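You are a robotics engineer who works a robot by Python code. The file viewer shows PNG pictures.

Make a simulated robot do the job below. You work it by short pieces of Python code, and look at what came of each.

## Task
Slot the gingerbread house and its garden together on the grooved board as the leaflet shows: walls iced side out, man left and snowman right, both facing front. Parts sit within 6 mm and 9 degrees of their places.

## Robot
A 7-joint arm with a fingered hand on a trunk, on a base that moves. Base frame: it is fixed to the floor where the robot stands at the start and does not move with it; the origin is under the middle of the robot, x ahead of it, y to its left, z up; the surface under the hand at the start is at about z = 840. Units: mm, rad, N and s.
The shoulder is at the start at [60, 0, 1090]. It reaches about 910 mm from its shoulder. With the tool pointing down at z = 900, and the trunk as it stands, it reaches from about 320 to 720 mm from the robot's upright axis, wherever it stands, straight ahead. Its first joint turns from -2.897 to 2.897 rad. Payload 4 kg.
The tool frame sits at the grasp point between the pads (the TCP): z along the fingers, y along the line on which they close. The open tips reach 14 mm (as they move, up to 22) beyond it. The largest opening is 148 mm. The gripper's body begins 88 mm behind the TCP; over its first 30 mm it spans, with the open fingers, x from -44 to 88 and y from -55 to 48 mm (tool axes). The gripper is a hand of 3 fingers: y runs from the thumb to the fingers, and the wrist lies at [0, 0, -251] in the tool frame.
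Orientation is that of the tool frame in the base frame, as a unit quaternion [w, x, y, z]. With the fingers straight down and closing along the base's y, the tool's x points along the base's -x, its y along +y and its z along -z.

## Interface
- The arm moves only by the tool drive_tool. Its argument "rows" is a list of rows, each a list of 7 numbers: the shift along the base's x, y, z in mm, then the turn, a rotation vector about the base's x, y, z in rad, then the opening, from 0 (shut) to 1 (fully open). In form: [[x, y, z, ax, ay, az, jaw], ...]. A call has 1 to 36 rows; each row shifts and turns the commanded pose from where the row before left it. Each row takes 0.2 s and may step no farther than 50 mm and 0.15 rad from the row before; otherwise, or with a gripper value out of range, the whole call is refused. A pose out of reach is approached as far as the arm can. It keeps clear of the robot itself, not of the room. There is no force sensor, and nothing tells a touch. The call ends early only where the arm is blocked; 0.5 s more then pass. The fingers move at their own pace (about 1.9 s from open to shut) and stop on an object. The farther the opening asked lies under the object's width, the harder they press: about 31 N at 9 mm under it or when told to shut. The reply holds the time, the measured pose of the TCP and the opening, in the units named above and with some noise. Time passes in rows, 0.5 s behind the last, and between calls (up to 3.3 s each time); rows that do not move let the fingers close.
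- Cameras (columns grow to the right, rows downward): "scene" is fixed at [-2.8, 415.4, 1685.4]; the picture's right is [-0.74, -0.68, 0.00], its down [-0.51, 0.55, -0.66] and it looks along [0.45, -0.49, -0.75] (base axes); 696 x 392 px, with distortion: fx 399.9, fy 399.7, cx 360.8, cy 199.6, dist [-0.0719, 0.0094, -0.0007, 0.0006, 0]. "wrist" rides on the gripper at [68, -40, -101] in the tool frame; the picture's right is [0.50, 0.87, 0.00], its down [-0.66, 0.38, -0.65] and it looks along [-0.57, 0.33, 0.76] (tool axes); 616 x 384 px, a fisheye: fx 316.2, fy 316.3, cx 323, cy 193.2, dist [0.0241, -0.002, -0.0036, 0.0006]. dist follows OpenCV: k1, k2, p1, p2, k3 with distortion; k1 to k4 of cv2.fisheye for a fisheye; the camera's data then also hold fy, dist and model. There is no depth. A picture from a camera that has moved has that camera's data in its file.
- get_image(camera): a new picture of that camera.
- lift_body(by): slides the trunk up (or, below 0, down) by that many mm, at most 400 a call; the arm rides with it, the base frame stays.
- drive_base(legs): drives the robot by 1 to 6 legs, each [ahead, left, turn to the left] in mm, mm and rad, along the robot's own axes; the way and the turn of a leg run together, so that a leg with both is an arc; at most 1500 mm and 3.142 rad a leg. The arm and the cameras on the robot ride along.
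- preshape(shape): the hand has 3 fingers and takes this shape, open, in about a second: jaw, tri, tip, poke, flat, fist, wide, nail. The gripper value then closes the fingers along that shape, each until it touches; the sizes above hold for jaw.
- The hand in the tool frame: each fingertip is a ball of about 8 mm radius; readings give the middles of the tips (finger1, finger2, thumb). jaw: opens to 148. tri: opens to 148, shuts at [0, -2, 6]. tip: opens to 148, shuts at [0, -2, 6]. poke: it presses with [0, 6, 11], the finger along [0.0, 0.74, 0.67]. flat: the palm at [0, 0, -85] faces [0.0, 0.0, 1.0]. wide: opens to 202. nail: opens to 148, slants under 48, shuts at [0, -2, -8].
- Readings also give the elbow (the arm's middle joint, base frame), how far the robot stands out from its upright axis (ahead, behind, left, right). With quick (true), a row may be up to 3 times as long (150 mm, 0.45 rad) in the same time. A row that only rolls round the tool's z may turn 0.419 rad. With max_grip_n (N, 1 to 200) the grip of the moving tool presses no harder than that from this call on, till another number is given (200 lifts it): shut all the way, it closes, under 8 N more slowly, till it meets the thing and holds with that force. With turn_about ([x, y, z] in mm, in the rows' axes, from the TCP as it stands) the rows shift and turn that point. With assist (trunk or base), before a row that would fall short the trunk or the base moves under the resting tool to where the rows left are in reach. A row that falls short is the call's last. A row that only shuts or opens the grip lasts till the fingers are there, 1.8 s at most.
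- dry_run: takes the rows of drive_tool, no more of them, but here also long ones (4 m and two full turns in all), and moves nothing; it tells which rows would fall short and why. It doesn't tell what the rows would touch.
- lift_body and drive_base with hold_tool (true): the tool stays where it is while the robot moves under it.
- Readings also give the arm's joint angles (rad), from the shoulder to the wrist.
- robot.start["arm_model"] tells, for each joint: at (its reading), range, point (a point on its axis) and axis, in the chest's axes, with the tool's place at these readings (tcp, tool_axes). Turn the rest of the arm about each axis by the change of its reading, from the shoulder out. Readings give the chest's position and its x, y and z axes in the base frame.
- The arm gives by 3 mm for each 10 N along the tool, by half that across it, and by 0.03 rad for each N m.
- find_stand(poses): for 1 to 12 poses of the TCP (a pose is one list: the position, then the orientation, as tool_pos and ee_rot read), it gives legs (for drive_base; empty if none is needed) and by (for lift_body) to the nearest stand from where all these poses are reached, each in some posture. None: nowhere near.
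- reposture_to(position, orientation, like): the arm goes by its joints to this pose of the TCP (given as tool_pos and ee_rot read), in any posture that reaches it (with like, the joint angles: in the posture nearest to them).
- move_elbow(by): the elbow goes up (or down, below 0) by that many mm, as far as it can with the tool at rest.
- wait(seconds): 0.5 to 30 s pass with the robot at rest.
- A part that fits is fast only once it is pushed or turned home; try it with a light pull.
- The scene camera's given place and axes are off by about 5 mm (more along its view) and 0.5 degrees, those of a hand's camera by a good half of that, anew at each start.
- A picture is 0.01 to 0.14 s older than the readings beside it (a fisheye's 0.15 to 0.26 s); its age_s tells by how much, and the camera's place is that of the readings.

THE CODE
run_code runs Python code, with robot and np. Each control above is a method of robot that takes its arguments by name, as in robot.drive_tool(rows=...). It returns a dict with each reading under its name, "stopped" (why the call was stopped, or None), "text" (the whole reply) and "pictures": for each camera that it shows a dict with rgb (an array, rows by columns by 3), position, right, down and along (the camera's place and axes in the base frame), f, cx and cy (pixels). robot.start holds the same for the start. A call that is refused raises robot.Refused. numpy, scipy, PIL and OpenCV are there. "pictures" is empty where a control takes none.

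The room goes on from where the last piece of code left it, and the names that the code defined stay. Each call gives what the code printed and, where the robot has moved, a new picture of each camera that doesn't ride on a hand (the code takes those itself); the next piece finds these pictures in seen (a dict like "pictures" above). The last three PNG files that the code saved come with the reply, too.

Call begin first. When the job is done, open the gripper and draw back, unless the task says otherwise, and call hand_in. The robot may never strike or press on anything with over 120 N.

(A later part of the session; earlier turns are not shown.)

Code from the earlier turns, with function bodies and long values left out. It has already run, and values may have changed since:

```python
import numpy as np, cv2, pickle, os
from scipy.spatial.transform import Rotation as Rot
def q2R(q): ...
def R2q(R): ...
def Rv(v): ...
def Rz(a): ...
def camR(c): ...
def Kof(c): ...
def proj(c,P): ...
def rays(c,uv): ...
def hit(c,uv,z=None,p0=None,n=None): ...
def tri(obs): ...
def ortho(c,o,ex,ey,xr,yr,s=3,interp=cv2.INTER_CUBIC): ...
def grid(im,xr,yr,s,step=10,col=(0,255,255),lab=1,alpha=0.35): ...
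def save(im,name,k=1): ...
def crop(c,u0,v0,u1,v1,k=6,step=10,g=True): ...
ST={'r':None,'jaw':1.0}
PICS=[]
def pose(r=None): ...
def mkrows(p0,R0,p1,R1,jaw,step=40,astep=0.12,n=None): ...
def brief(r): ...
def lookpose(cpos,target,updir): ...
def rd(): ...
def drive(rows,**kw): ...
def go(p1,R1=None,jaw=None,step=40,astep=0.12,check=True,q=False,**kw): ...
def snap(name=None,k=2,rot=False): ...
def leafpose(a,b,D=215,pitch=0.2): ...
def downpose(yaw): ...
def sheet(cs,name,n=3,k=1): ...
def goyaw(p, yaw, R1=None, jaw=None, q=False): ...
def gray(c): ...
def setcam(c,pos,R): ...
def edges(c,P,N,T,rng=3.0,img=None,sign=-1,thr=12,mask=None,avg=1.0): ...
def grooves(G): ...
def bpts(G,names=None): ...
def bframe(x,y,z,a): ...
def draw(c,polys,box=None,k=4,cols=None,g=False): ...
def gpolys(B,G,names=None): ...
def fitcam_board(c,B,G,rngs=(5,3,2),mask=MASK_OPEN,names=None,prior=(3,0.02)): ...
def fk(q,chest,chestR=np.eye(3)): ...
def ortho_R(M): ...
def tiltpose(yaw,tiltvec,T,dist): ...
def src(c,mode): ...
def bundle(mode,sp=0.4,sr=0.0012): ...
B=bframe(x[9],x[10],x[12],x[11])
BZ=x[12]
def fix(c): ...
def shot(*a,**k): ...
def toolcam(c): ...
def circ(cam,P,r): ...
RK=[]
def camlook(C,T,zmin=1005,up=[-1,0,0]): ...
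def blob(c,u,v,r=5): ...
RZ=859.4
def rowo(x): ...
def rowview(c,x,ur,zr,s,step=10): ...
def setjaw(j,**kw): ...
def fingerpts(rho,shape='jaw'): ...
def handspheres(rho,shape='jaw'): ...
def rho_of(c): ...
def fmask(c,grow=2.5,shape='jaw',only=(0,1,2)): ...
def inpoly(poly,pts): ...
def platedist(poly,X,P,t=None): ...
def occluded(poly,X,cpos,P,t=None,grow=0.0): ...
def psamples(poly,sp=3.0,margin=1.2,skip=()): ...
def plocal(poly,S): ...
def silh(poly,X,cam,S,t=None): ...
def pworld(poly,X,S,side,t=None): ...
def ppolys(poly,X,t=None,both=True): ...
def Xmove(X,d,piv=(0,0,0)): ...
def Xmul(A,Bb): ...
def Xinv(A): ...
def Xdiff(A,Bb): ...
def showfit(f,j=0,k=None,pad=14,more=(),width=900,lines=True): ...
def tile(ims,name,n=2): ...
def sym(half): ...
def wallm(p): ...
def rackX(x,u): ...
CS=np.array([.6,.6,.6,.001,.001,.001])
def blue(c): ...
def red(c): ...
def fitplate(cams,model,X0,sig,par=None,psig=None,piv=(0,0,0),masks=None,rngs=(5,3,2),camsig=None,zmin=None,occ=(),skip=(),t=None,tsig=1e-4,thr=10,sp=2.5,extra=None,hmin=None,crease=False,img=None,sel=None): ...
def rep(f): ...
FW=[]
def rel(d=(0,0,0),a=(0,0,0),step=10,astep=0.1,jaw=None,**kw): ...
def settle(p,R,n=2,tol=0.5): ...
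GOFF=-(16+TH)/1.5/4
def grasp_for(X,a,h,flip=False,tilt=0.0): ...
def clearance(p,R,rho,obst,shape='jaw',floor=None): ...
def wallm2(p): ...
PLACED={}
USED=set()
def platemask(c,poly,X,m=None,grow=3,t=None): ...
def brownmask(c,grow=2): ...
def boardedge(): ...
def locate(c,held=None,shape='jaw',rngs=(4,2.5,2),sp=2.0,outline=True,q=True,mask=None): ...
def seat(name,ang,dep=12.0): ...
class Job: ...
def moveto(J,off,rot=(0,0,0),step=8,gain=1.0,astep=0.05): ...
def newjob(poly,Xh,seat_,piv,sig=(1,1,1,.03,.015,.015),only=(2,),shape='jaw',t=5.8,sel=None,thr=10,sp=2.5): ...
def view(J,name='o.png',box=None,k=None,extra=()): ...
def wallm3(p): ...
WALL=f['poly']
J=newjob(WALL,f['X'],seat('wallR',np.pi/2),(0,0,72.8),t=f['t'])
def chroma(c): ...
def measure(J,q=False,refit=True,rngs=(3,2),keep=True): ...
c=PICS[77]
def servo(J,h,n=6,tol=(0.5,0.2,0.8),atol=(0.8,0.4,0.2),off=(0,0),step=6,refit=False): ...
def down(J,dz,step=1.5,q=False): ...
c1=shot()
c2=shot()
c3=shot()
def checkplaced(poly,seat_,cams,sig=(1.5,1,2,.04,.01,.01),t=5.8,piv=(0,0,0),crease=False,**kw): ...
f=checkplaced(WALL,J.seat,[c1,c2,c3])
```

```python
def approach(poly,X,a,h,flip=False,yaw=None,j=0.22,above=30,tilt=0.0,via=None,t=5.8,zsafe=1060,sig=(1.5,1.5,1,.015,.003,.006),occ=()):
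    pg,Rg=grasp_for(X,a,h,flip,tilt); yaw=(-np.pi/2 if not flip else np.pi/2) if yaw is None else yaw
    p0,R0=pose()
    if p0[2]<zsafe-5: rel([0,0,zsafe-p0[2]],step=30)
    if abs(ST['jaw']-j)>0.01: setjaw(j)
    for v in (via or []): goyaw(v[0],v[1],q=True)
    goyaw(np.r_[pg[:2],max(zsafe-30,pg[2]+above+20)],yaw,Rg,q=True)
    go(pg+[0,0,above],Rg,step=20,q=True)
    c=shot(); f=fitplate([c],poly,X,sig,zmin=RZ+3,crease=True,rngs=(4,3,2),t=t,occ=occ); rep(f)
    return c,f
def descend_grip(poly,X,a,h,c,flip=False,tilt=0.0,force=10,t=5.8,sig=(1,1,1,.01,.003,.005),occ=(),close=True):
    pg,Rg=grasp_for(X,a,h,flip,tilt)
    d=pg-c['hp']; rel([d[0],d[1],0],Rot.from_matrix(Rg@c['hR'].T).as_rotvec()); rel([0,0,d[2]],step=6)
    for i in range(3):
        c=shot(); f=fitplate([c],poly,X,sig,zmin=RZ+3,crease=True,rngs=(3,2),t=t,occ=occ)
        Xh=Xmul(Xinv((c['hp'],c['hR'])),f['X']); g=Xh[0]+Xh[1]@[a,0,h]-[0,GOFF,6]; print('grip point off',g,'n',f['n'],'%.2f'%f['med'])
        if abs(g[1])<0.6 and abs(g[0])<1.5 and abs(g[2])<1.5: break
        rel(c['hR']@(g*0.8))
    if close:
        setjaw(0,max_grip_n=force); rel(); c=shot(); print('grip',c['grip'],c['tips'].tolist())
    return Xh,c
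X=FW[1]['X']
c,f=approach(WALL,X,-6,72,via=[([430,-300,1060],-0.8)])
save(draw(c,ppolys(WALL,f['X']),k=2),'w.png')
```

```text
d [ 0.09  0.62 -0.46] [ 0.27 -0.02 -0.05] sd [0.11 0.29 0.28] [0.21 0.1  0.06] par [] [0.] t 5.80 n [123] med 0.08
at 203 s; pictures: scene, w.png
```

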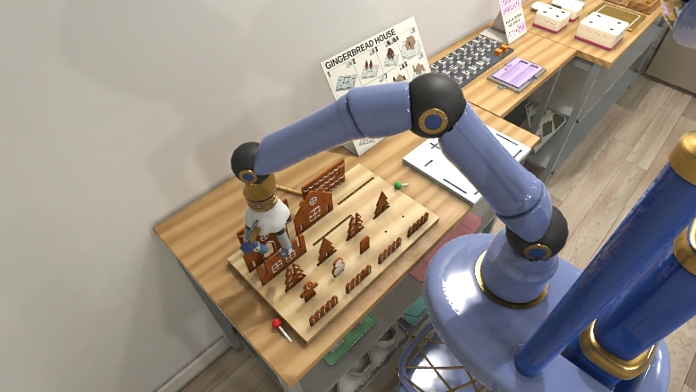

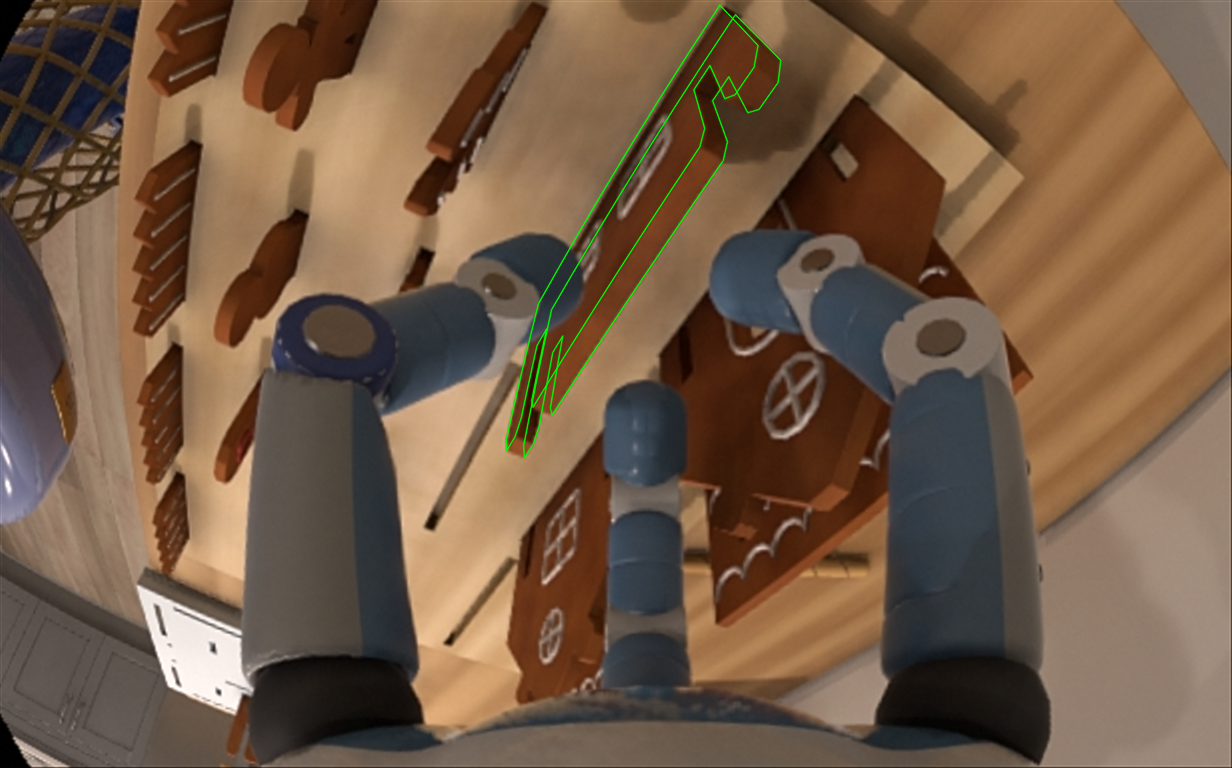

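```python
Xh,c=descend_grip(WALL,f['X'],-6,72,c)
rel([0,0,20],step=4); rel([0,0,120],step=20)
def handgoal(seat_,Xh,h): return Xmul(Xmul(Xmul(B,seat_),(np.array([0,0,h]),np.eye(3))),Xinv(Xh))
sL=seat('wallL',-np.pi/2); H=handgoal(sL,Xh,12+60); print(H[0])
goyaw([430,-300,1065],-2.4)
goyaw(H[0]+[-10,-10,20],-np.pi,H[1])
def inhand(poly,Xh,piv,pitches=(0,2.5,5,7.5,-2.5),t=5.8,only=(2,),c=None,sig=(1,1,1,.04,.02,.02),**kw):
    c=c or shot(); tc=toolcam(c); best=None; m=[fmask(c,only=only)]
    sgn=np.sign(Xh[1][1,1])
    for pt in pitches:
        X1=Xmove(Xh,[0,0,0,np.radians(pt)*sgn,0,0],piv=piv)
        try: f=fitplate([tc],poly,X1,sig,piv=piv,rngs=(5,3,2),masks=m,t=t,**kw)
        except Exception as e: continue
        sc_=(np.abs(f['res'][0])<0.35).sum()
        if best is None or sc_>best[0]: best=(sc_,f)
    f=best[1]; print('in hand',Xdiff(Xh,f['X']),'good',best[0],'of',f['n'],'%.2f'%f['med'],'sd',f['sd'][:3],np.degrees(f['sd'][3:6])); return f
f=inhand(WALL,Xh,(0,0,72),t=5.7)
tile([showfit(f,width=900),f['cams'][0]['rgb']],'o.png')
```

```text
grip point off [-0.57  0.63  0.5 ] n [123] 0.11
grip point off [ 0.57  0.44 -0.56] n [117] 0.11
grip 5.6 [[6.5, 4.9, 5.1], [-6.6, 5.0, 5.7], [0.4, -12.0, 6.2]]
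[ 426.82 -447.15  996.87]
t=216 pos [ 430.  -297.1 1065.8] w 5.1 q [ 0.17  0.18 -0.27  1.81  0.06  1.15  0.38] 
t=218 pos [ 416.2 -459.9 1013.5] w 5.0 q [ 0.38  0.47 -0.46  1.61  0.21  1.11  0.72] 
in hand (array([0.72, 2.88, 1.22]), array([ 2.89, -0.8 , -0.68])) good 122 of [128] 0.07 sd [0.05 0.08 0.22] [0.05 0.07 0.04]
at 218 s; pictures: scene, o.png
```

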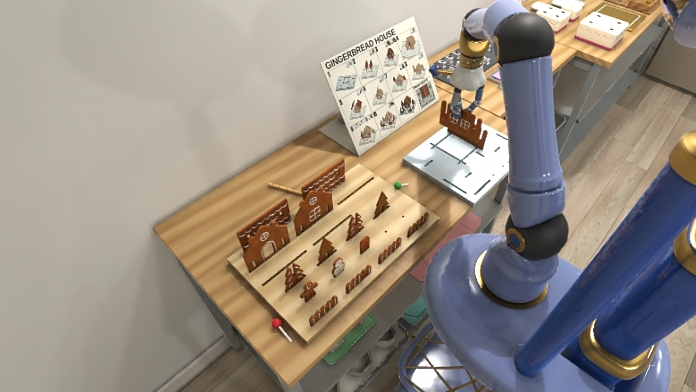

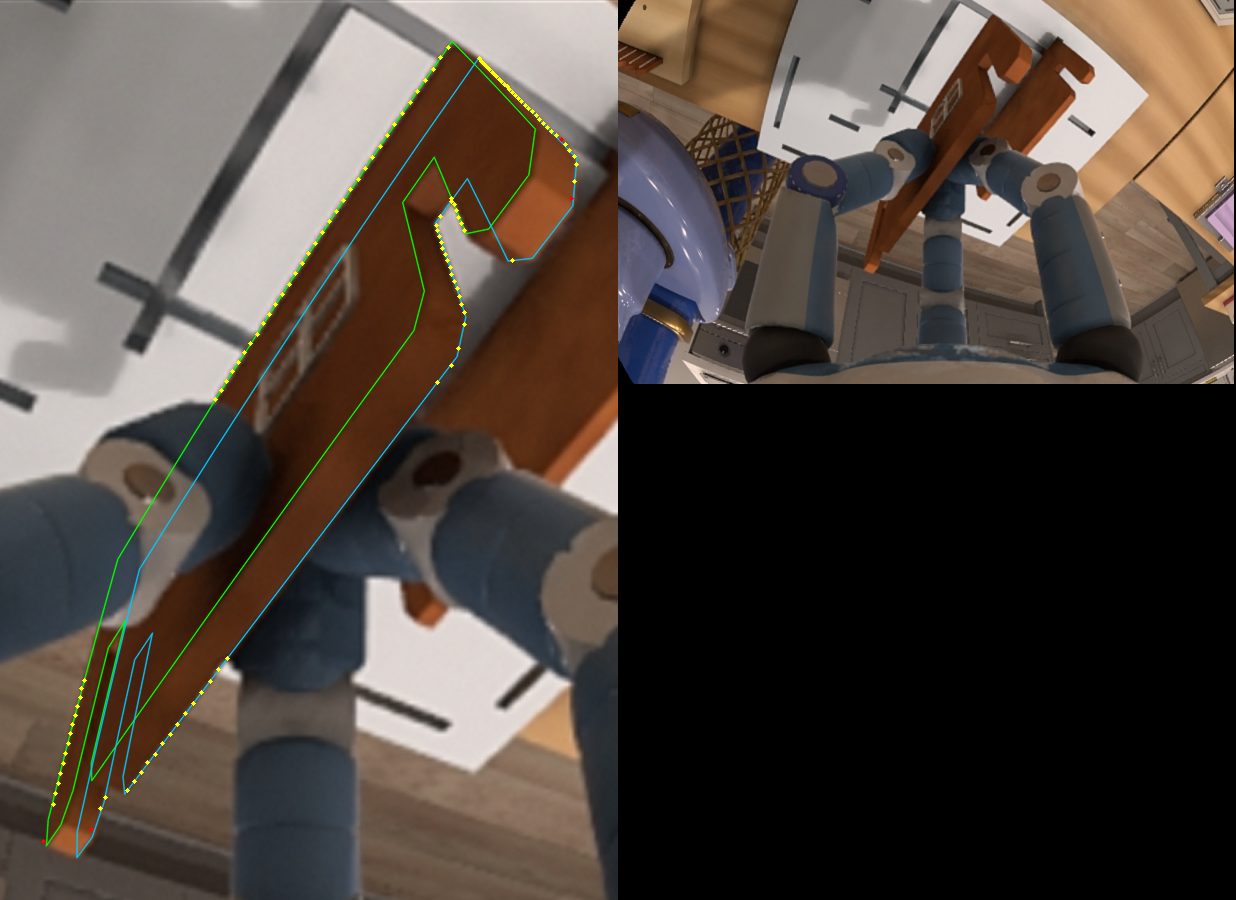

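```python
J=newjob(WALL,f['X'],sL,(0,0,72),t=5.7)
measure(J,refit=False); moveto(J,[0,0,12+22]); measure(J); J.img=chroma
def insert(J,hs,slipmax=1.0,corr=0.6,off=(0,0)):
    """lower through the heights hs, trimming sideways on the way; stop on slip or on a stall"""
    z_ref=J.slip[0][2]
    for h in hs:
        e=J.e; z0=e[0][2]; lat=(np.array(off)-e[0][:2])*corr; lat=np.where(np.abs(lat)>[.25,.12],lat,0)
        rel(J.goal[1]@np.r_[lat,h-z0],step=1.5); measure(J,keep=False)
        if J.slip[0][2]-z_ref>slipmax or np.abs(J.slip[1]).max()>3 or (J.e[0][2]-h)>1.5: print('halt'); return False
    return True
print(servo(J,12+8,n=2))
ok=servo(J,12+2.5); print(ok); measure(J,keep=False)
if ok: insert(J,[12,9.5])
view(J)
```

```text
off [10.65 14.76 90.75] [ 3.25 -0.9  -0.56] | slip [0. 0. 0.] [0. 0. 0.] n 0 0.00 | loc [0.51 0.99 0.87] 121 0.09
off [-0.75 -1.69 35.18] [-0.01  0.21 -0.07] | slip [ 0.04  0.11 -0.35] [-0.01  0.03  0.04] n 136 0.09 | loc [ 0.35  0.52 -0.37] 105 0.10
off [-0.54  0.47 19.78] [-0.01  0.22 -0.06] | slip [0. 0. 0.] [0. 0. 0.] n 136 0.09 | loc [ 0.68 -0.05  0.13] 102 0.10
off [-0.55  0.47 19.78] [-0.01  0.22 -0.06] | slip [0. 0. 0.] [0. 0. 0.] n 136 0.09 | loc [ 0.69 -0.06  0.13] 101 0.10
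False
off [ 0.11 -0.25 14.39] [-0.01  0.22 -0.05] | slip [0. 0. 0.] [0. 0. 0.] n 136 0.09 | loc [0.65 0.24 0.63] 99 0.10
off [ 0.73  0.49 14.02] [-0.01  0.24 -0.05] | slip [0. 0. 0.] [0. 0. 0.] n 136 0.09 | loc [0.13 0.4  0.78] 99 0.10
off [-0.87  0.59 14.68] [-0.02  0.24 -0.05] | slip [0. 0. 0.] [0. 0. 0.] n 136 0.09 | loc [ 0.51  0.02 -0.21] 97 0.10
off [-0.12 -0.26 14.72] [ 0.01  0.24 -0.04] | slip [0. 0. 0.] [0. 0. 0.] n 136 0.09 | loc [-0.09  0.6   0.36] 97 0.11
off [ 0.5   0.53 14.35] [-0.02  0.22 -0.05] | slip [0. 0. 0.] [0. 0. 0.] n 136 0.09 | loc [ 0.46 -0.02  0.39] 99 0.09
off [-0.31 -0.13 15.06] [-0.02  0.27 -0.05] | slip [0. 0. 0.] [0. 0. 0.] n 136 0.09 | loc [ 0.9   0.17 -0.84] 101 0.10
True
off [-0.31 -0.12 15.06] [-0.02  0.27 -0.05] | slip [ 0.08  0.   -0.51] [-0.2  -0.05  0.5 ] n 154 0.21 | loc [ 0.89  0.15 -0.84] 102 0.10
off [ 0.1  -0.56 11.3 ] [ 0.01  0.2  -0.03] | slip [ 0.01 -0.19 -0.43] [-0.33 -0.    0.54] n 118 0.24 | loc [0.11 0.19 1.06] 96 0.12
off [0.7  0.17 9.99] [-0.    0.22 -0.04] | slip [-0.   -0.23 -0.31] [-0.34 -0.01  0.58] n 118 0.21 | loc [0.25 0.04 0.02] 99 0.09
at 234 s; pictures: scene, o.png
```

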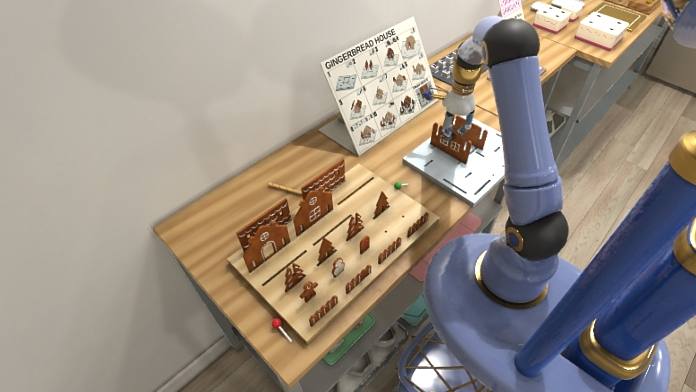

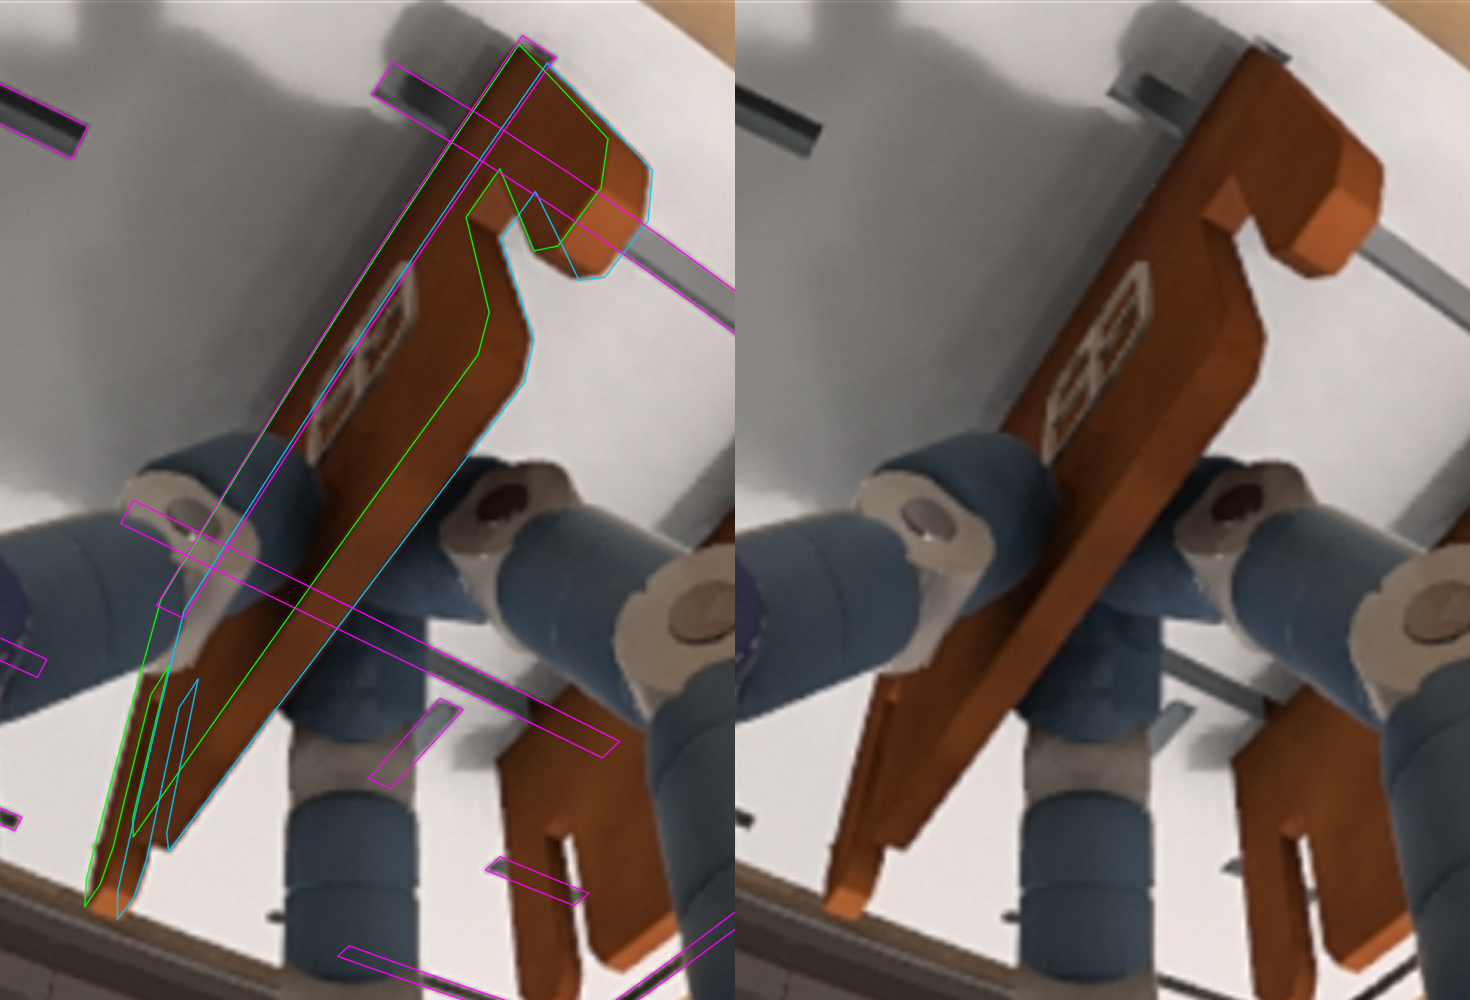

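```python
c=PICS[-1]; f=fitplate([toolcam(c)],WALL,J.f['X'],J.sig,piv=J.piv,rngs=(3,2),masks=[fmask(c,only=(2,))],t=J.t,hmin=4); print(Xdiff(J.Xh,f['X']),f['n'],f['med'])
J.Xh=f['X']; J.img=None; measure(J,keep=False)
save(showfit(f,width=1000),'w.png')
```

```text
(array([-0.06, -0.17, -0.09]), array([-0.15,  0.02,  0.42])) [99] 0.11095808226371705
off [0.65 0.02 9.9 ] [-0.15  0.23  0.38] | slip [0.01 0.02 0.04] [ 0.02 -0.01  0.  ] n 100 0.12 | loc [0.26 0.03 0.01] 98 0.09
at 234 s; pictures: scene, w.png
```

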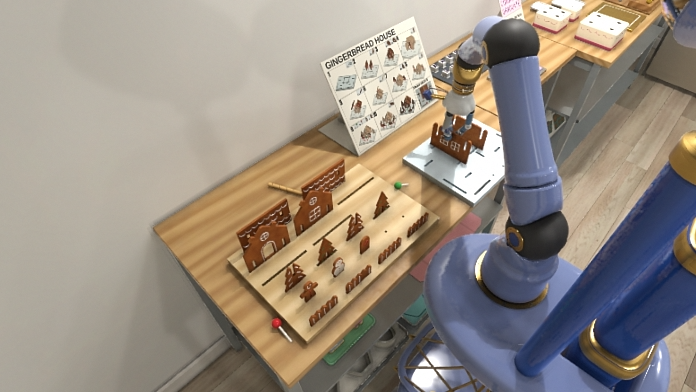

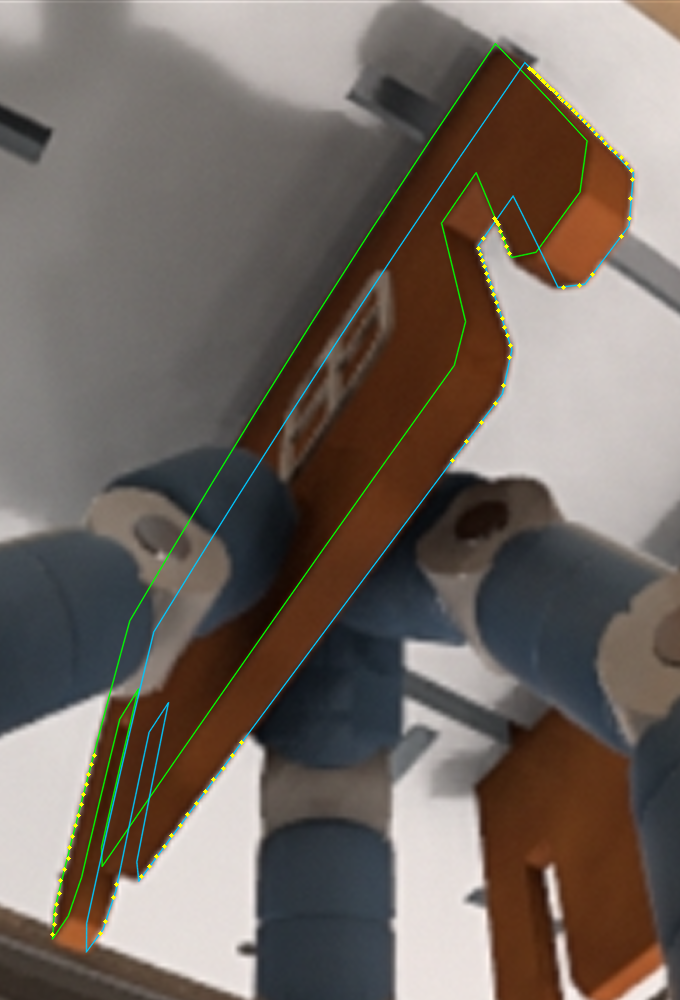

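```python
moveto(J,[0.2,0,9.5]); measure(J,keep=False)
ok=insert(J,[7,4.5,2,0.3,-0.7],slipmax=0.6); print(ok, ST['r']['grip_width'])
view(J)
```

```text
off [-0.44 -0.41  9.53] [-0.51 -0.13 -0.14] | slip [-0.05  0.03 -0.09] [0.02 0.04 0.03] n 99 0.11 | loc [ 0.74 -0.41  0.35] 98 0.10
off [0.06 0.38 6.61] [-0.56 -0.11 -0.14] | slip [-0.01 -0.   -0.06] [-0.01  0.02  0.04] n 99 0.12 | loc [ 0.83 -0.54  0.08] 100 0.09
off [-0.22 -0.63  4.31] [-0.55 -0.11 -0.14] | slip [ 0.24  0.69 -0.01] [ 0.58 -0.17 -0.13] n 99 0.09 | loc [-0.75 -0.36  0.48] 99 0.11
off [-0.45 -0.62  1.93] [-0.51 -0.11 -0.12] | slip [ 0.2   0.7  -0.03] [ 0.59 -0.14 -0.18] n 98 0.09 | loc [ 0.75 -0.09  0.12] 102 0.11
off [0.13 0.12 0.54] [-0.54 -0.1  -0.13] | slip [-0.08 -0.03 -0.  ] [-0.    0.09 -0.19] n 98 0.09 | loc [0.09 0.16 0.71] 103 0.09
off [ 0.03  0.16 -0.62] [-0.56 -0.11 -0.13] | slip [-0.29 -0.01  0.1 ] [ 0.01  0.25 -0.19] n 97 0.13 | loc [0.59 1.3  1.34] 99 0.11
True 5.5
at 242 s; pictures: scene, o.png
```

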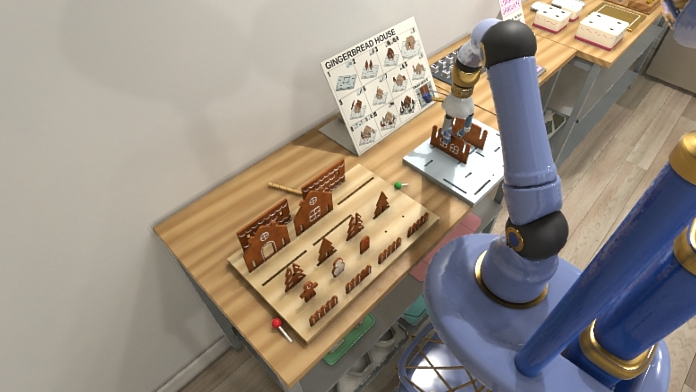

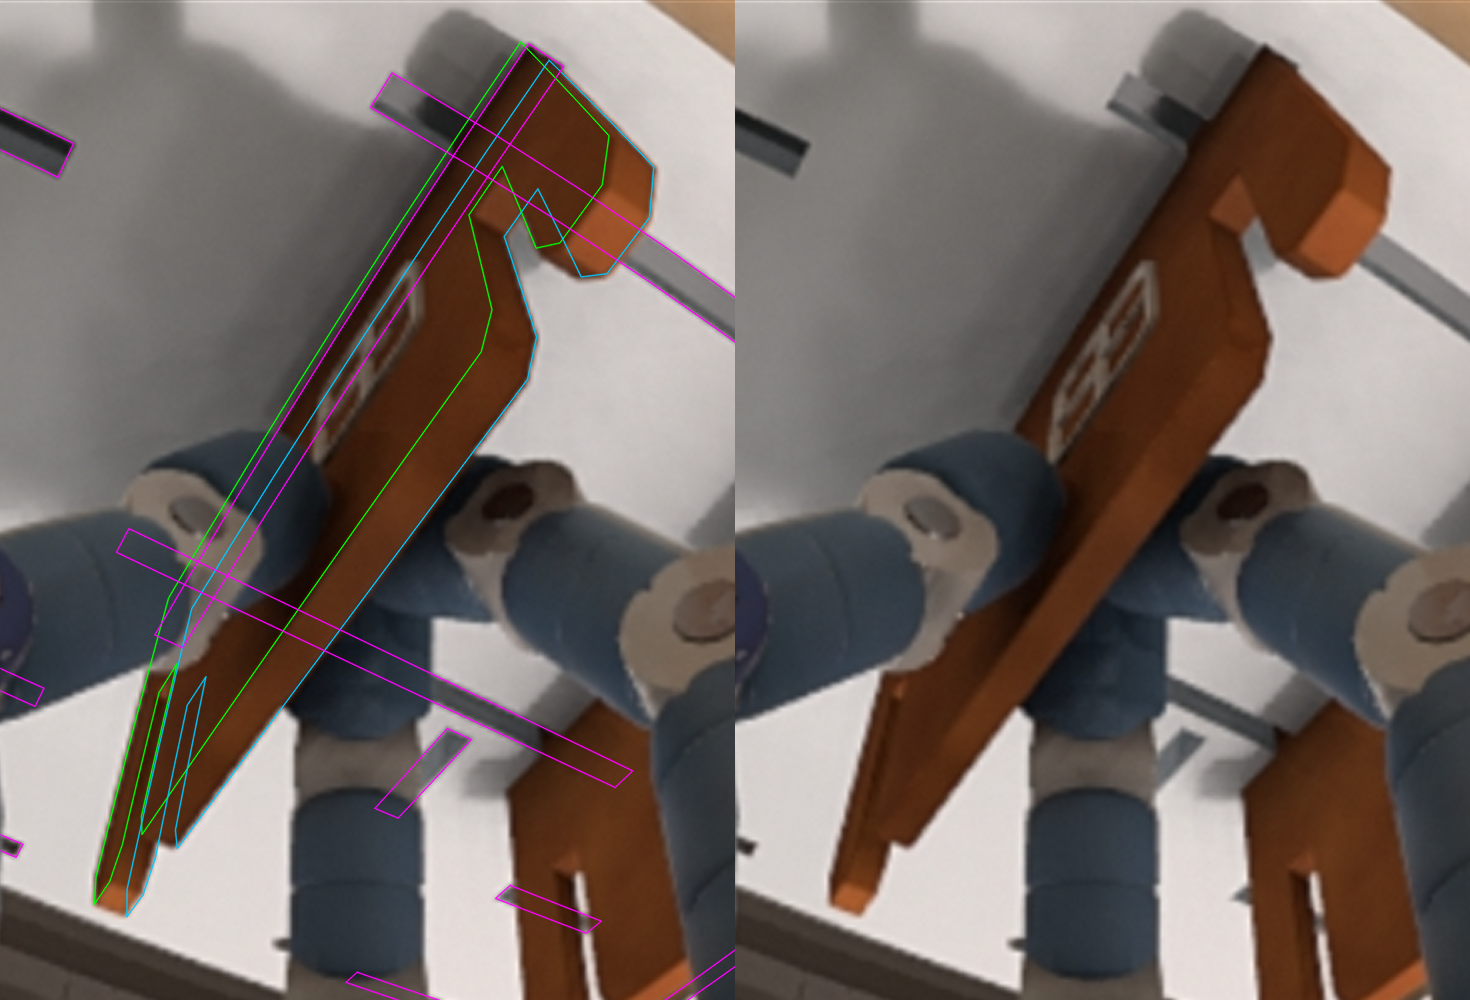

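```python
setjaw(0.2); c1=shot()
rel([0,0,30],step=6); c2=shot()
rel([10,25,40],step=15); c3=shot()
USED.add('wallL')
f=checkplaced(WALL,J.seat,[c1,c2,c3],t=5.7); PLACED['wallL']=(WALL,Xmul(Xinv(B),f['X']))
rel([0,0,60],step=20); setjaw(1)
goyaw([420,-300,1070],-1.8,q=True)
n0=len(RK)
for C,T in [([380,-110,1090],[560,-70,915]),([370,20,1070],[530,20,905]),([370,165,1070],[530,165,905]),([420,100,1120],[560,130,905])]:
    p,R=camlook(C,T,zmin=1000)
    try: goyaw(p,-0.52,R)
    except RuntimeError as e: print('skip',p,str(e)[:250]); continue
    RK.append(shot())
sheet(RK[n0:],'sheet.png',2,1.5)
```

```text
stands at [-0.22  0.16 -0.66] [ 0.02  0.13 -0.27] n [106, 110, 101] med 0.09 board shift [-0.51 -0.52 -0.51]
t=256 pos [ 470.6  -87.3 1030.6] w 145.9 q [ 0.1   0.19  0.11  1.93  0.25  0.96 -1.17] 
t=258 pos [ 455.9   16.6 1015.1] w 145.9 q [-0.23  0.26  0.18  1.87 -0.08  0.96 -0.59] 
t=260 pos [ 456.4  165.8 1017.9] w 145.9 q [-0.5   0.48  0.24  1.54 -0.17  1.1  -0.26] 
t=261 pos [ 485.6  117.1 1024.9] w 145.9 q [-0.25  0.55  0.29  1.43  0.04  1.24 -0.56]
at 262 s; pictures: scene, sheet.png
```

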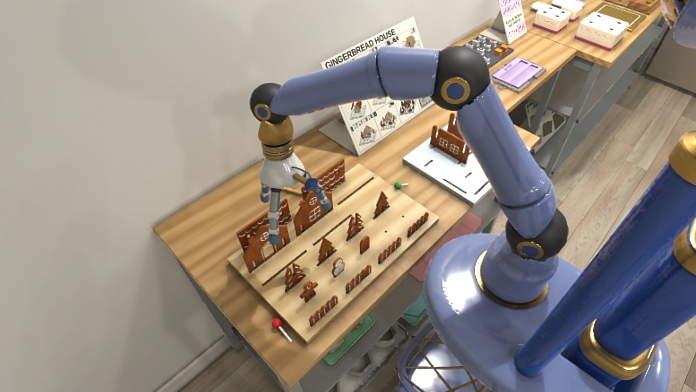

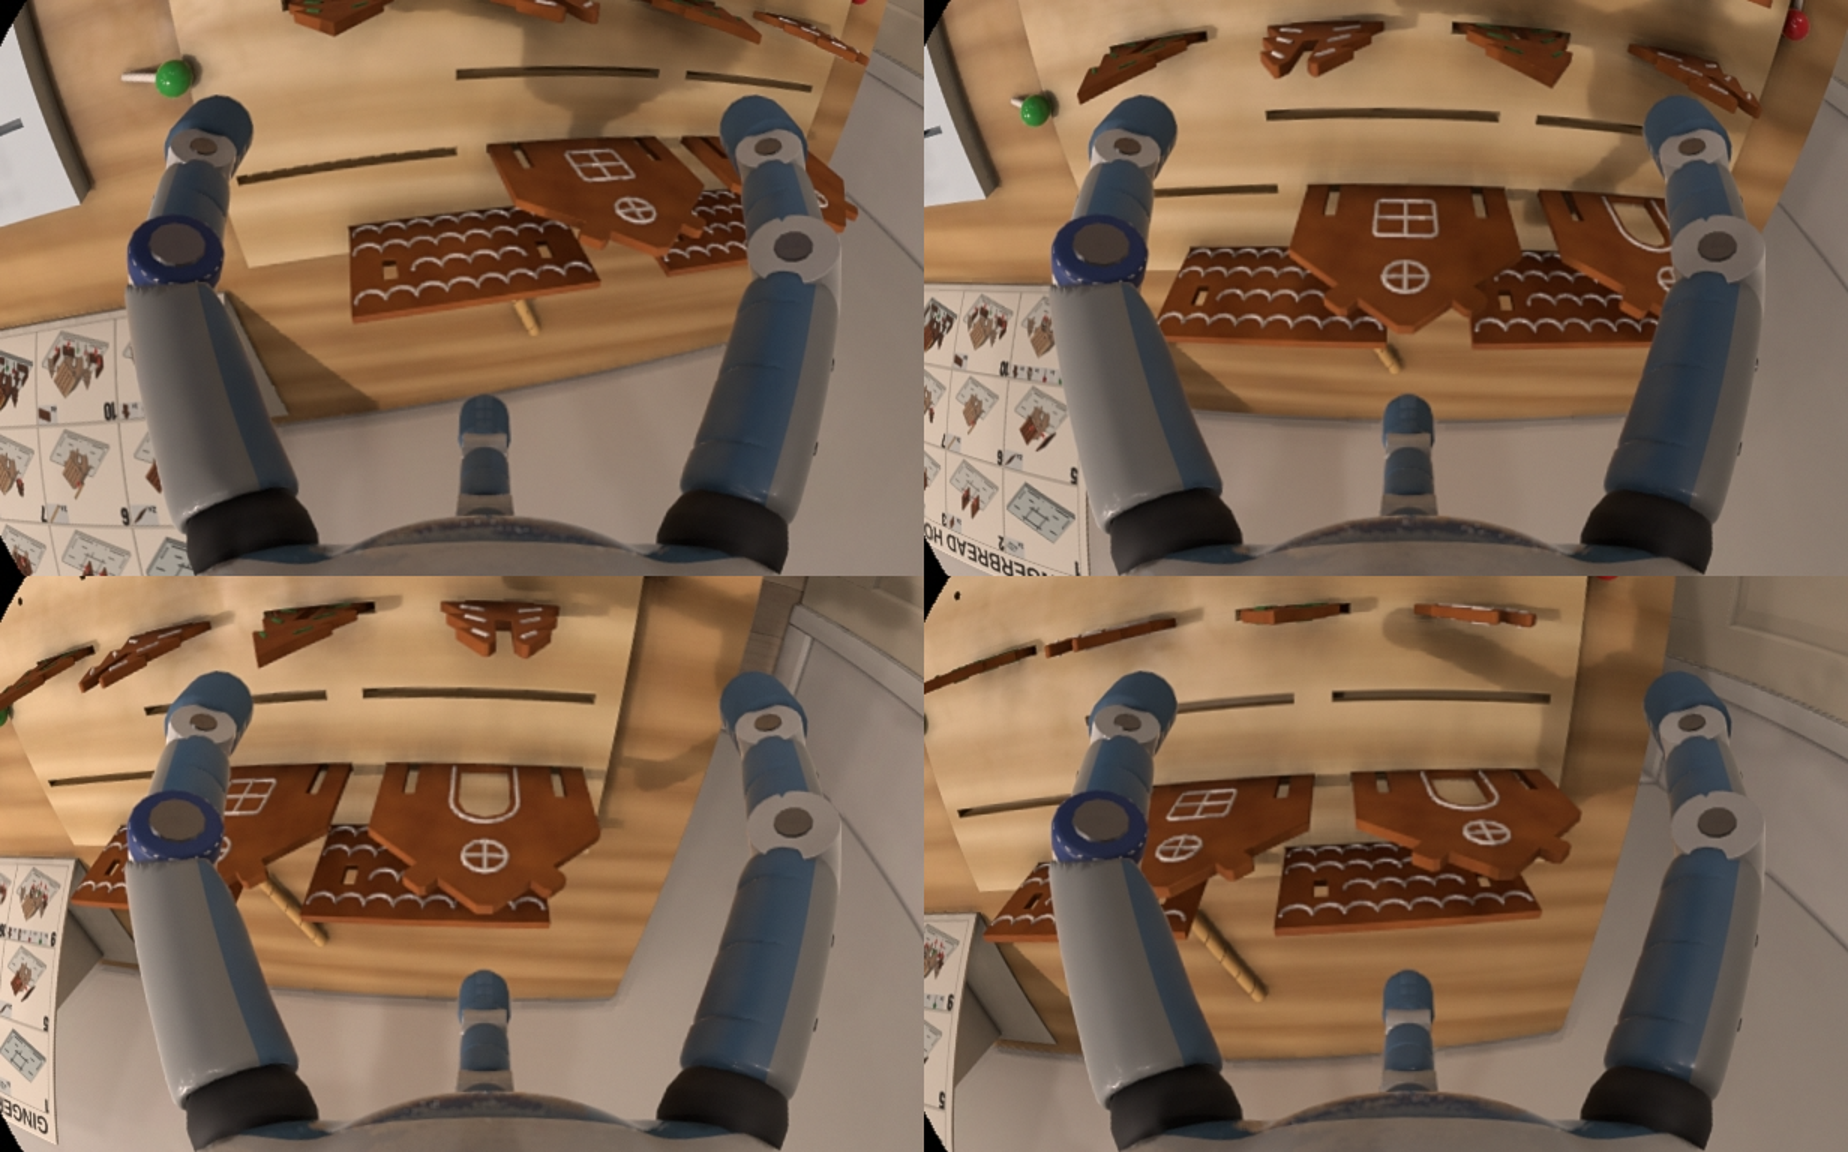

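```python
tile([rowview(RK[8],525.3,(-95,55),(-5,145),6),rowview(RK[9],525.3,(-245,-95),(-5,145),6)],'o.png')
save(rowview(RK[7],577.3,(-25,165),(-5,100),7),'w.png')
```

```text
at 262 s; pictures: o.png, w.png
```

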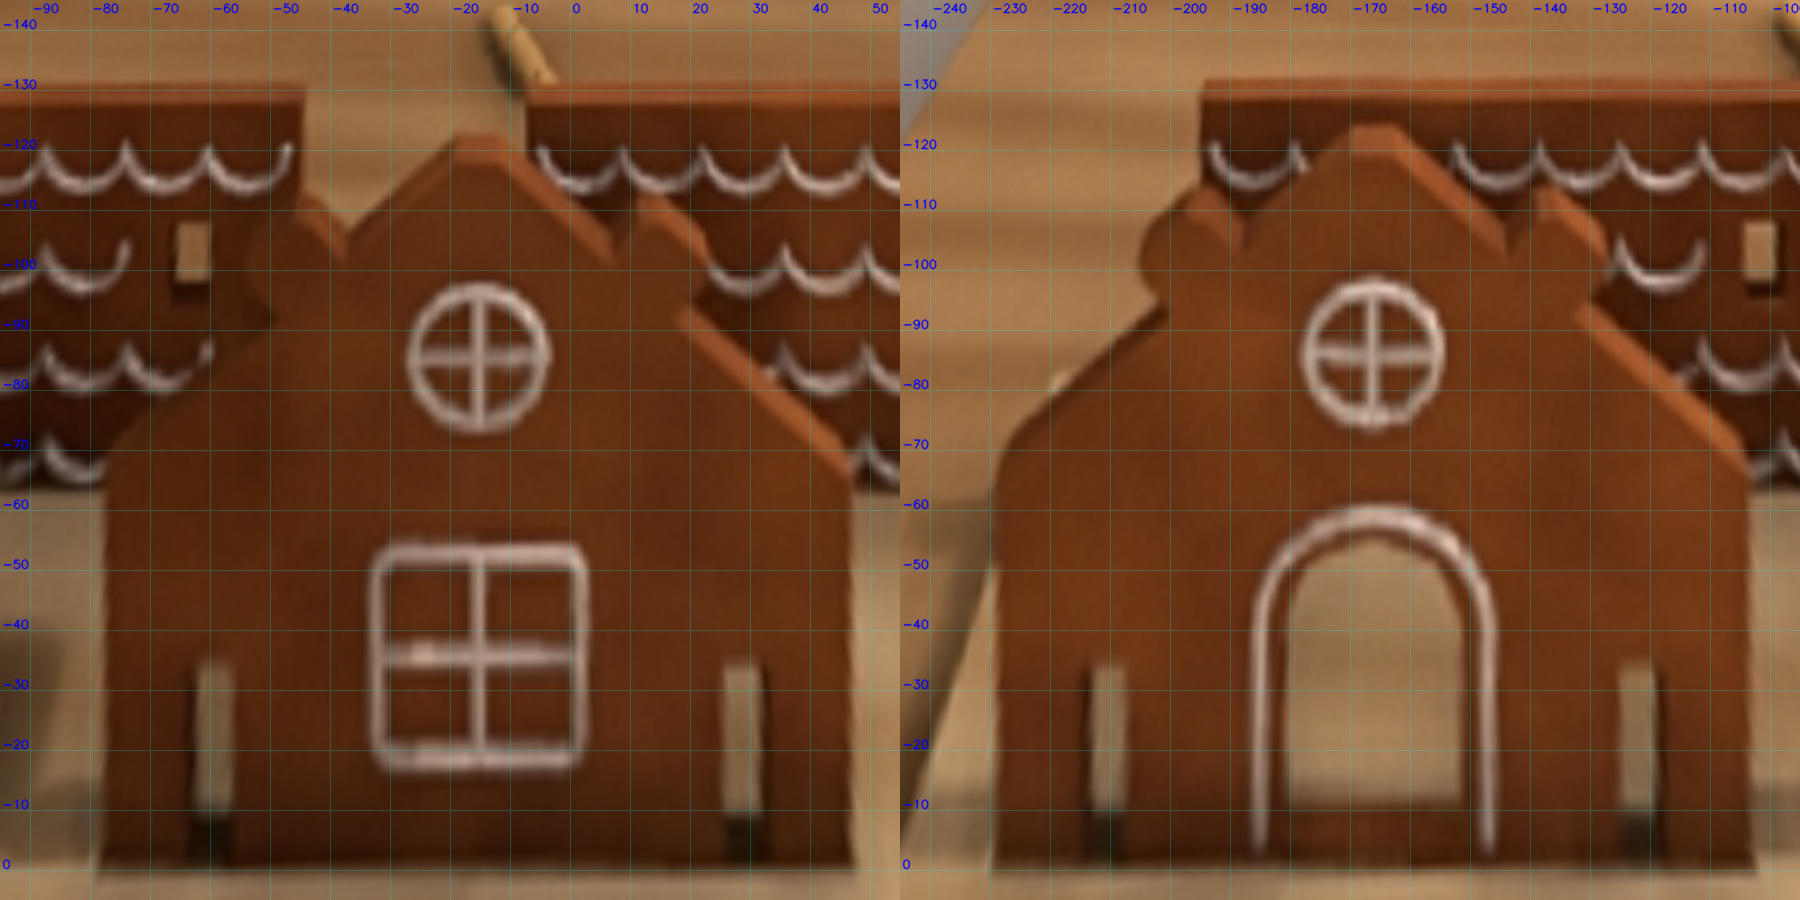

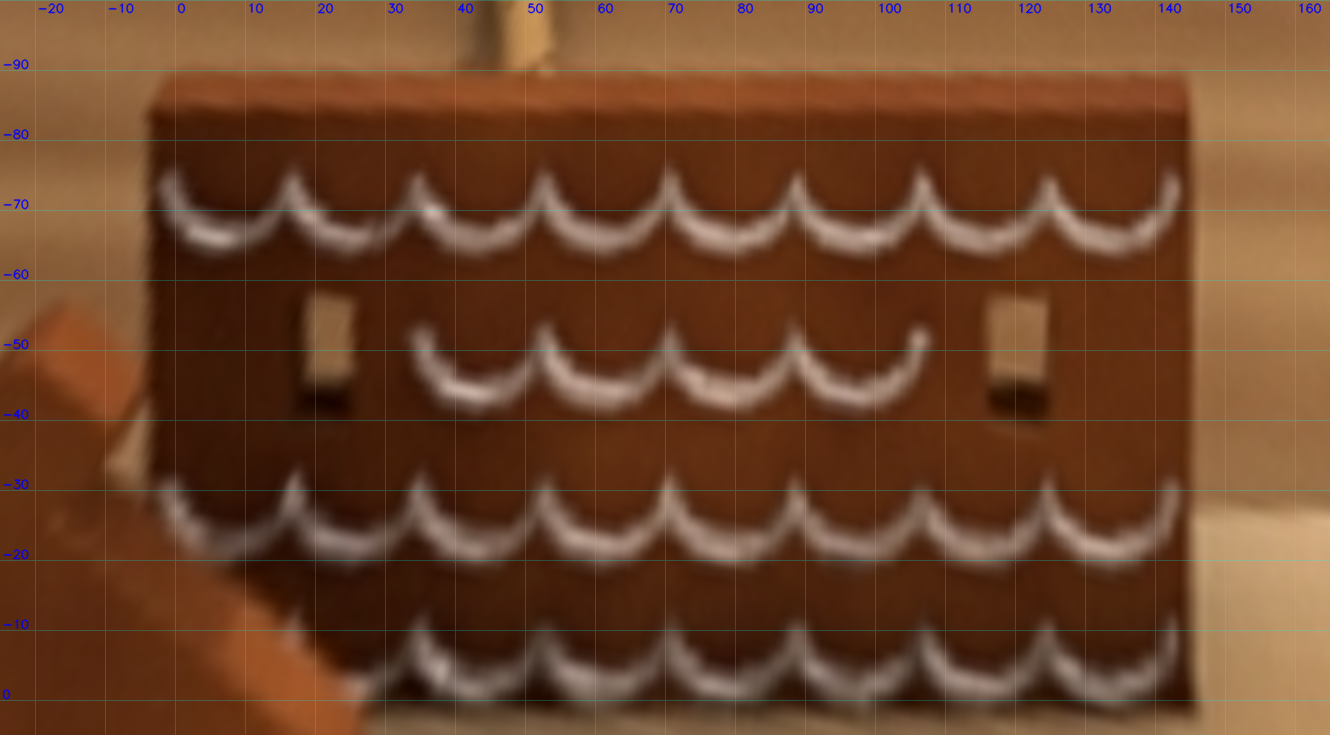

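```python
def gablem(p):
    W,He,Ht,fw,s0,tw,th,ch,sw,sb=p
    A=np.array([fw,Ht]); E=np.array([W/2,He]); e=(E-A)/np.linalg.norm(E-A); n=np.array([-e[1],e[0]])
    if n[1]<0: n=-n
    T=lambda s,k:tuple(A+e*s+n*k)
    right=[(45-sw/2-3,0),(45-sw/2,6),(45-sw/2,sb),(45+sw/2,sb),(45+sw/2,6),(45+sw/2+3,0),(W/2,0),tuple(E),T(s0+tw/2,0),T(s0+tw/2,th-4),T(s0+tw/2-ch,th),T(s0-tw/2+ch,th),T(s0-tw/2,th-4),T(s0-tw/2,0),tuple(A)]
    return sym(right)
GP=[125,77,130.5,4.2,32,14.5,11,1.5,8,47]; GS=[1,2,2,1,2,1.5,2,1,.5,2]
FG=[]
for u,ids in [(-15.7,[0,1,2,5,6,7,8,10]),(-166.5,[2,3,4,9,10])]:
    f=fitplate([RK[i] for i in ids],gablem,rackX(528.3,u),[2,2,1e-3,.03,1e-4,.02],GP,GS,camsig=CS,zmin=RZ+3,t=5.8,tsig=.1,crease=True,rngs=(3,2,2),sp=2,occ=[(WALL,FW[0]['X']),(WALL,FW[1]['X'])][:0]); rep(f); FG.append(f); print(f['X'][0])
tile([showfit(FG[0],6),showfit(FG[0],5),showfit(FG[1],3),showfit(FG[1],4)],'o.png')
```

```text
d [-0.08  0.18 -0.  ] [ 0.05 -0.   -0.15] sd [0.24 0.29 0.  ] [0.07 0.01 0.05] par [125.18  76.48 129.96   3.51  32.27  13.91  10.9    0.78   8.07  45.77] [0.1  0.3  0.31 0.16 0.24 0.27 0.1  0.38 0.06 0.34 0.05] t 5.75 n [126, 126, 146, 178, 180, 179, 192, 84] med 0.11
[528.88  15.77 847.4 ]
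d [ 0.25  0.28 -0.  ] [ 0.06 -0.   -0.14] sd [0.3  0.34 0.  ] [0.1  0.01 0.05] par [125.54  77.03 130.52   3.48  32.65  14.71  11.08   1.36   7.62  45.3 ] [0.12 0.35 0.43 0.29 0.4  0.31 0.08 0.43 0.08 0.4  0.06] t 5.81 n [149, 193, 176, 184, 177] med 0.11
[532.74 166.19 847.4 ]
at 262 s; pictures: o.png
```

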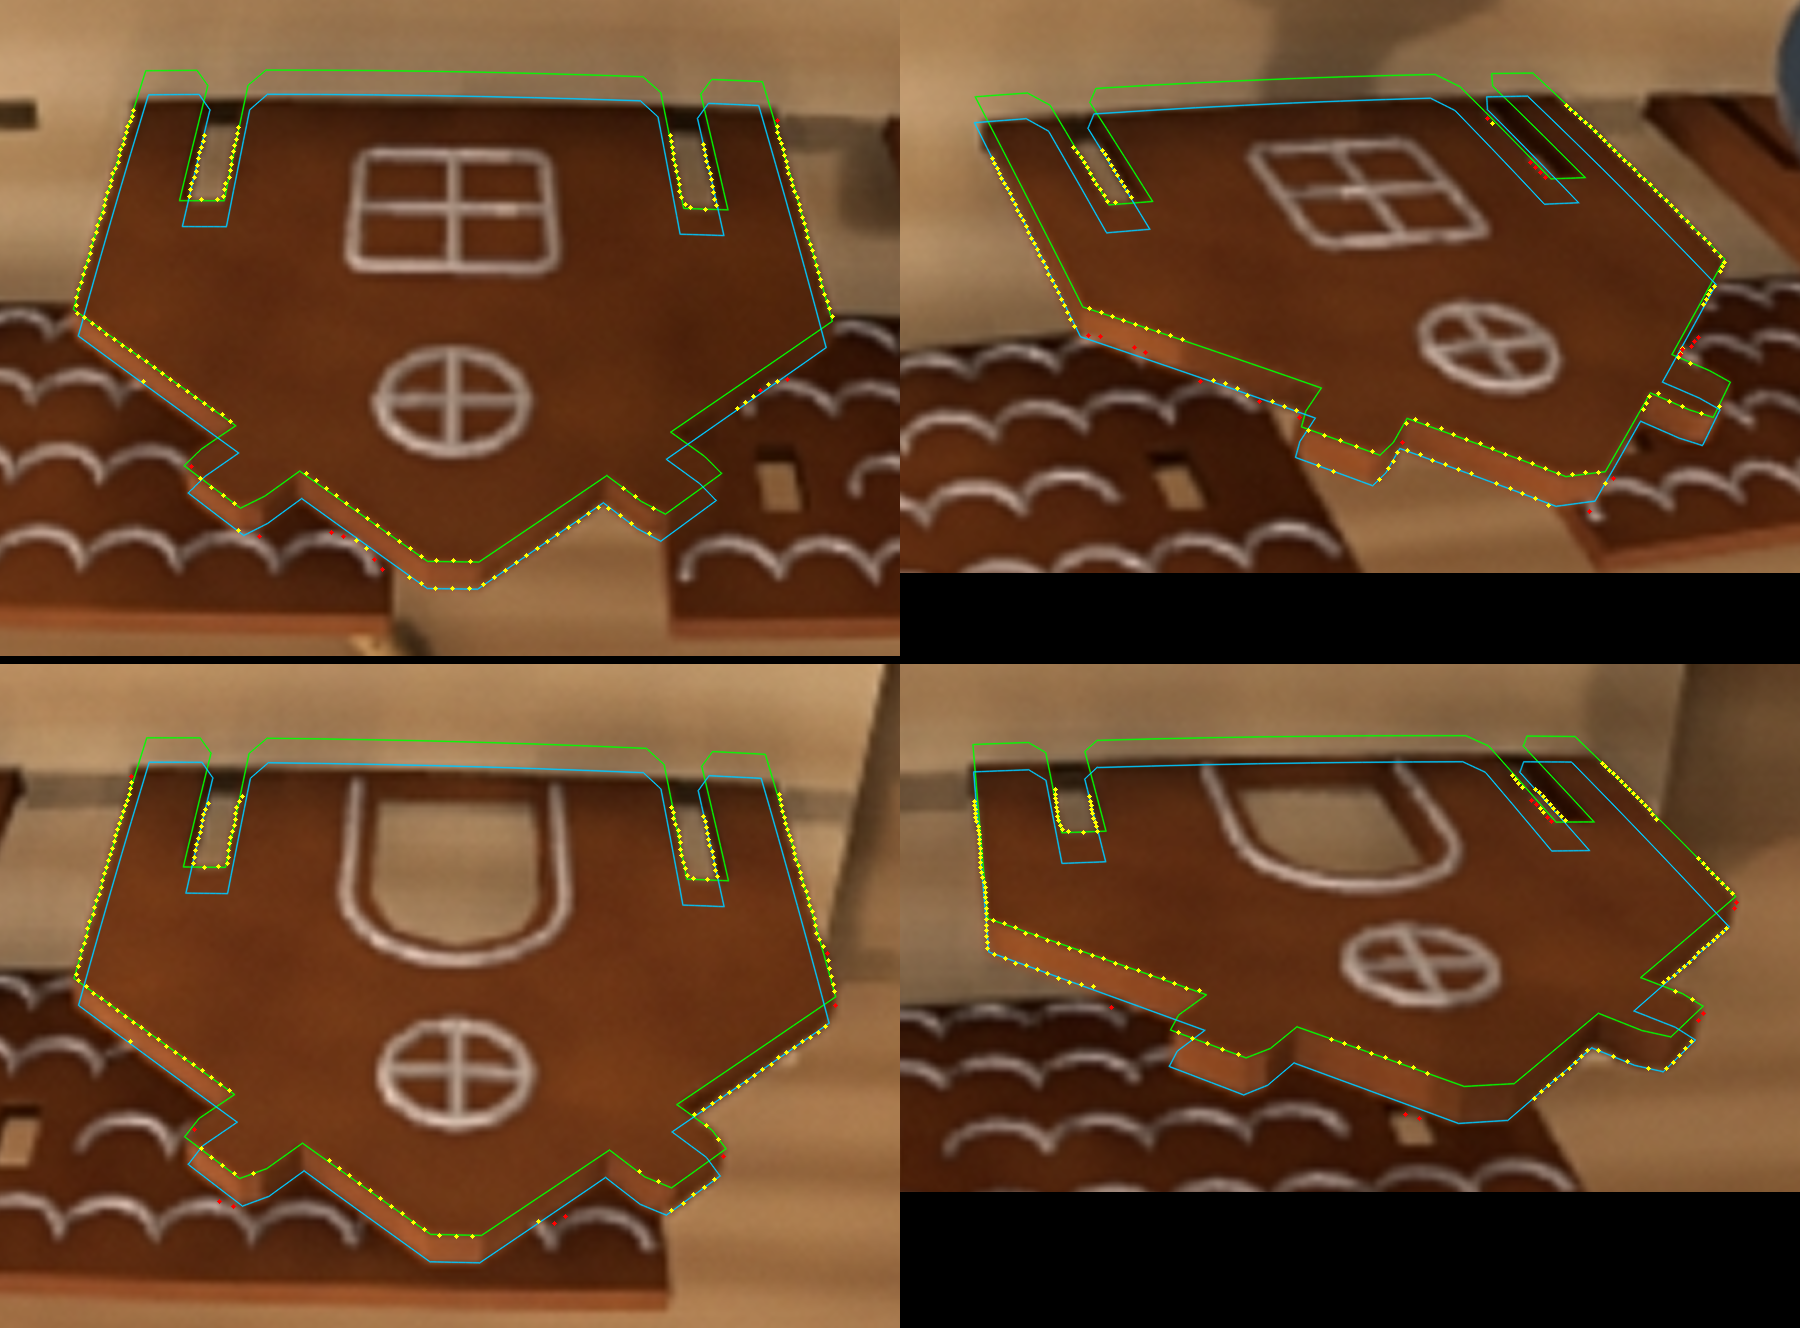

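```python
GABLE=gablem([125.2,76.5,130,3.5,32.4,14.3,11,1.1,7.9,45.6])
X=FG[0]['X']
c,f=approach(GABLE,X,0,115,zsafe=1080)
im1=draw(c,ppolys(GABLE,f['X']),k=1.5)
Xh,c=descend_grip(GABLE,f['X'],0,115,c)
tile([im1,draw(toolcam(c),ppolys(GABLE,Xh),k=1.5)],'o.png')
```

```text
d [ 0.08 -1.22  0.45] [-0.37 -0.02 -0.06] sd [0.15 0.23 0.26] [0.12 0.12 0.08] par [] [0.] t 5.80 n [86] med 0.12
grip point off [-0.44 -1.28  0.15] n [115] 0.13
grip point off [ 0.16  0.66 -0.04] n [111] 0.10
grip point off [ 0.19  0.67 -0.14] n [111] 0.12
grip 5.8 [[5.9, 5.6, 4.7], [-6.9, 5.0, 3.4], [0.1, -11.3, 5.8]]
at 278 s; pictures: scene, o.png
```

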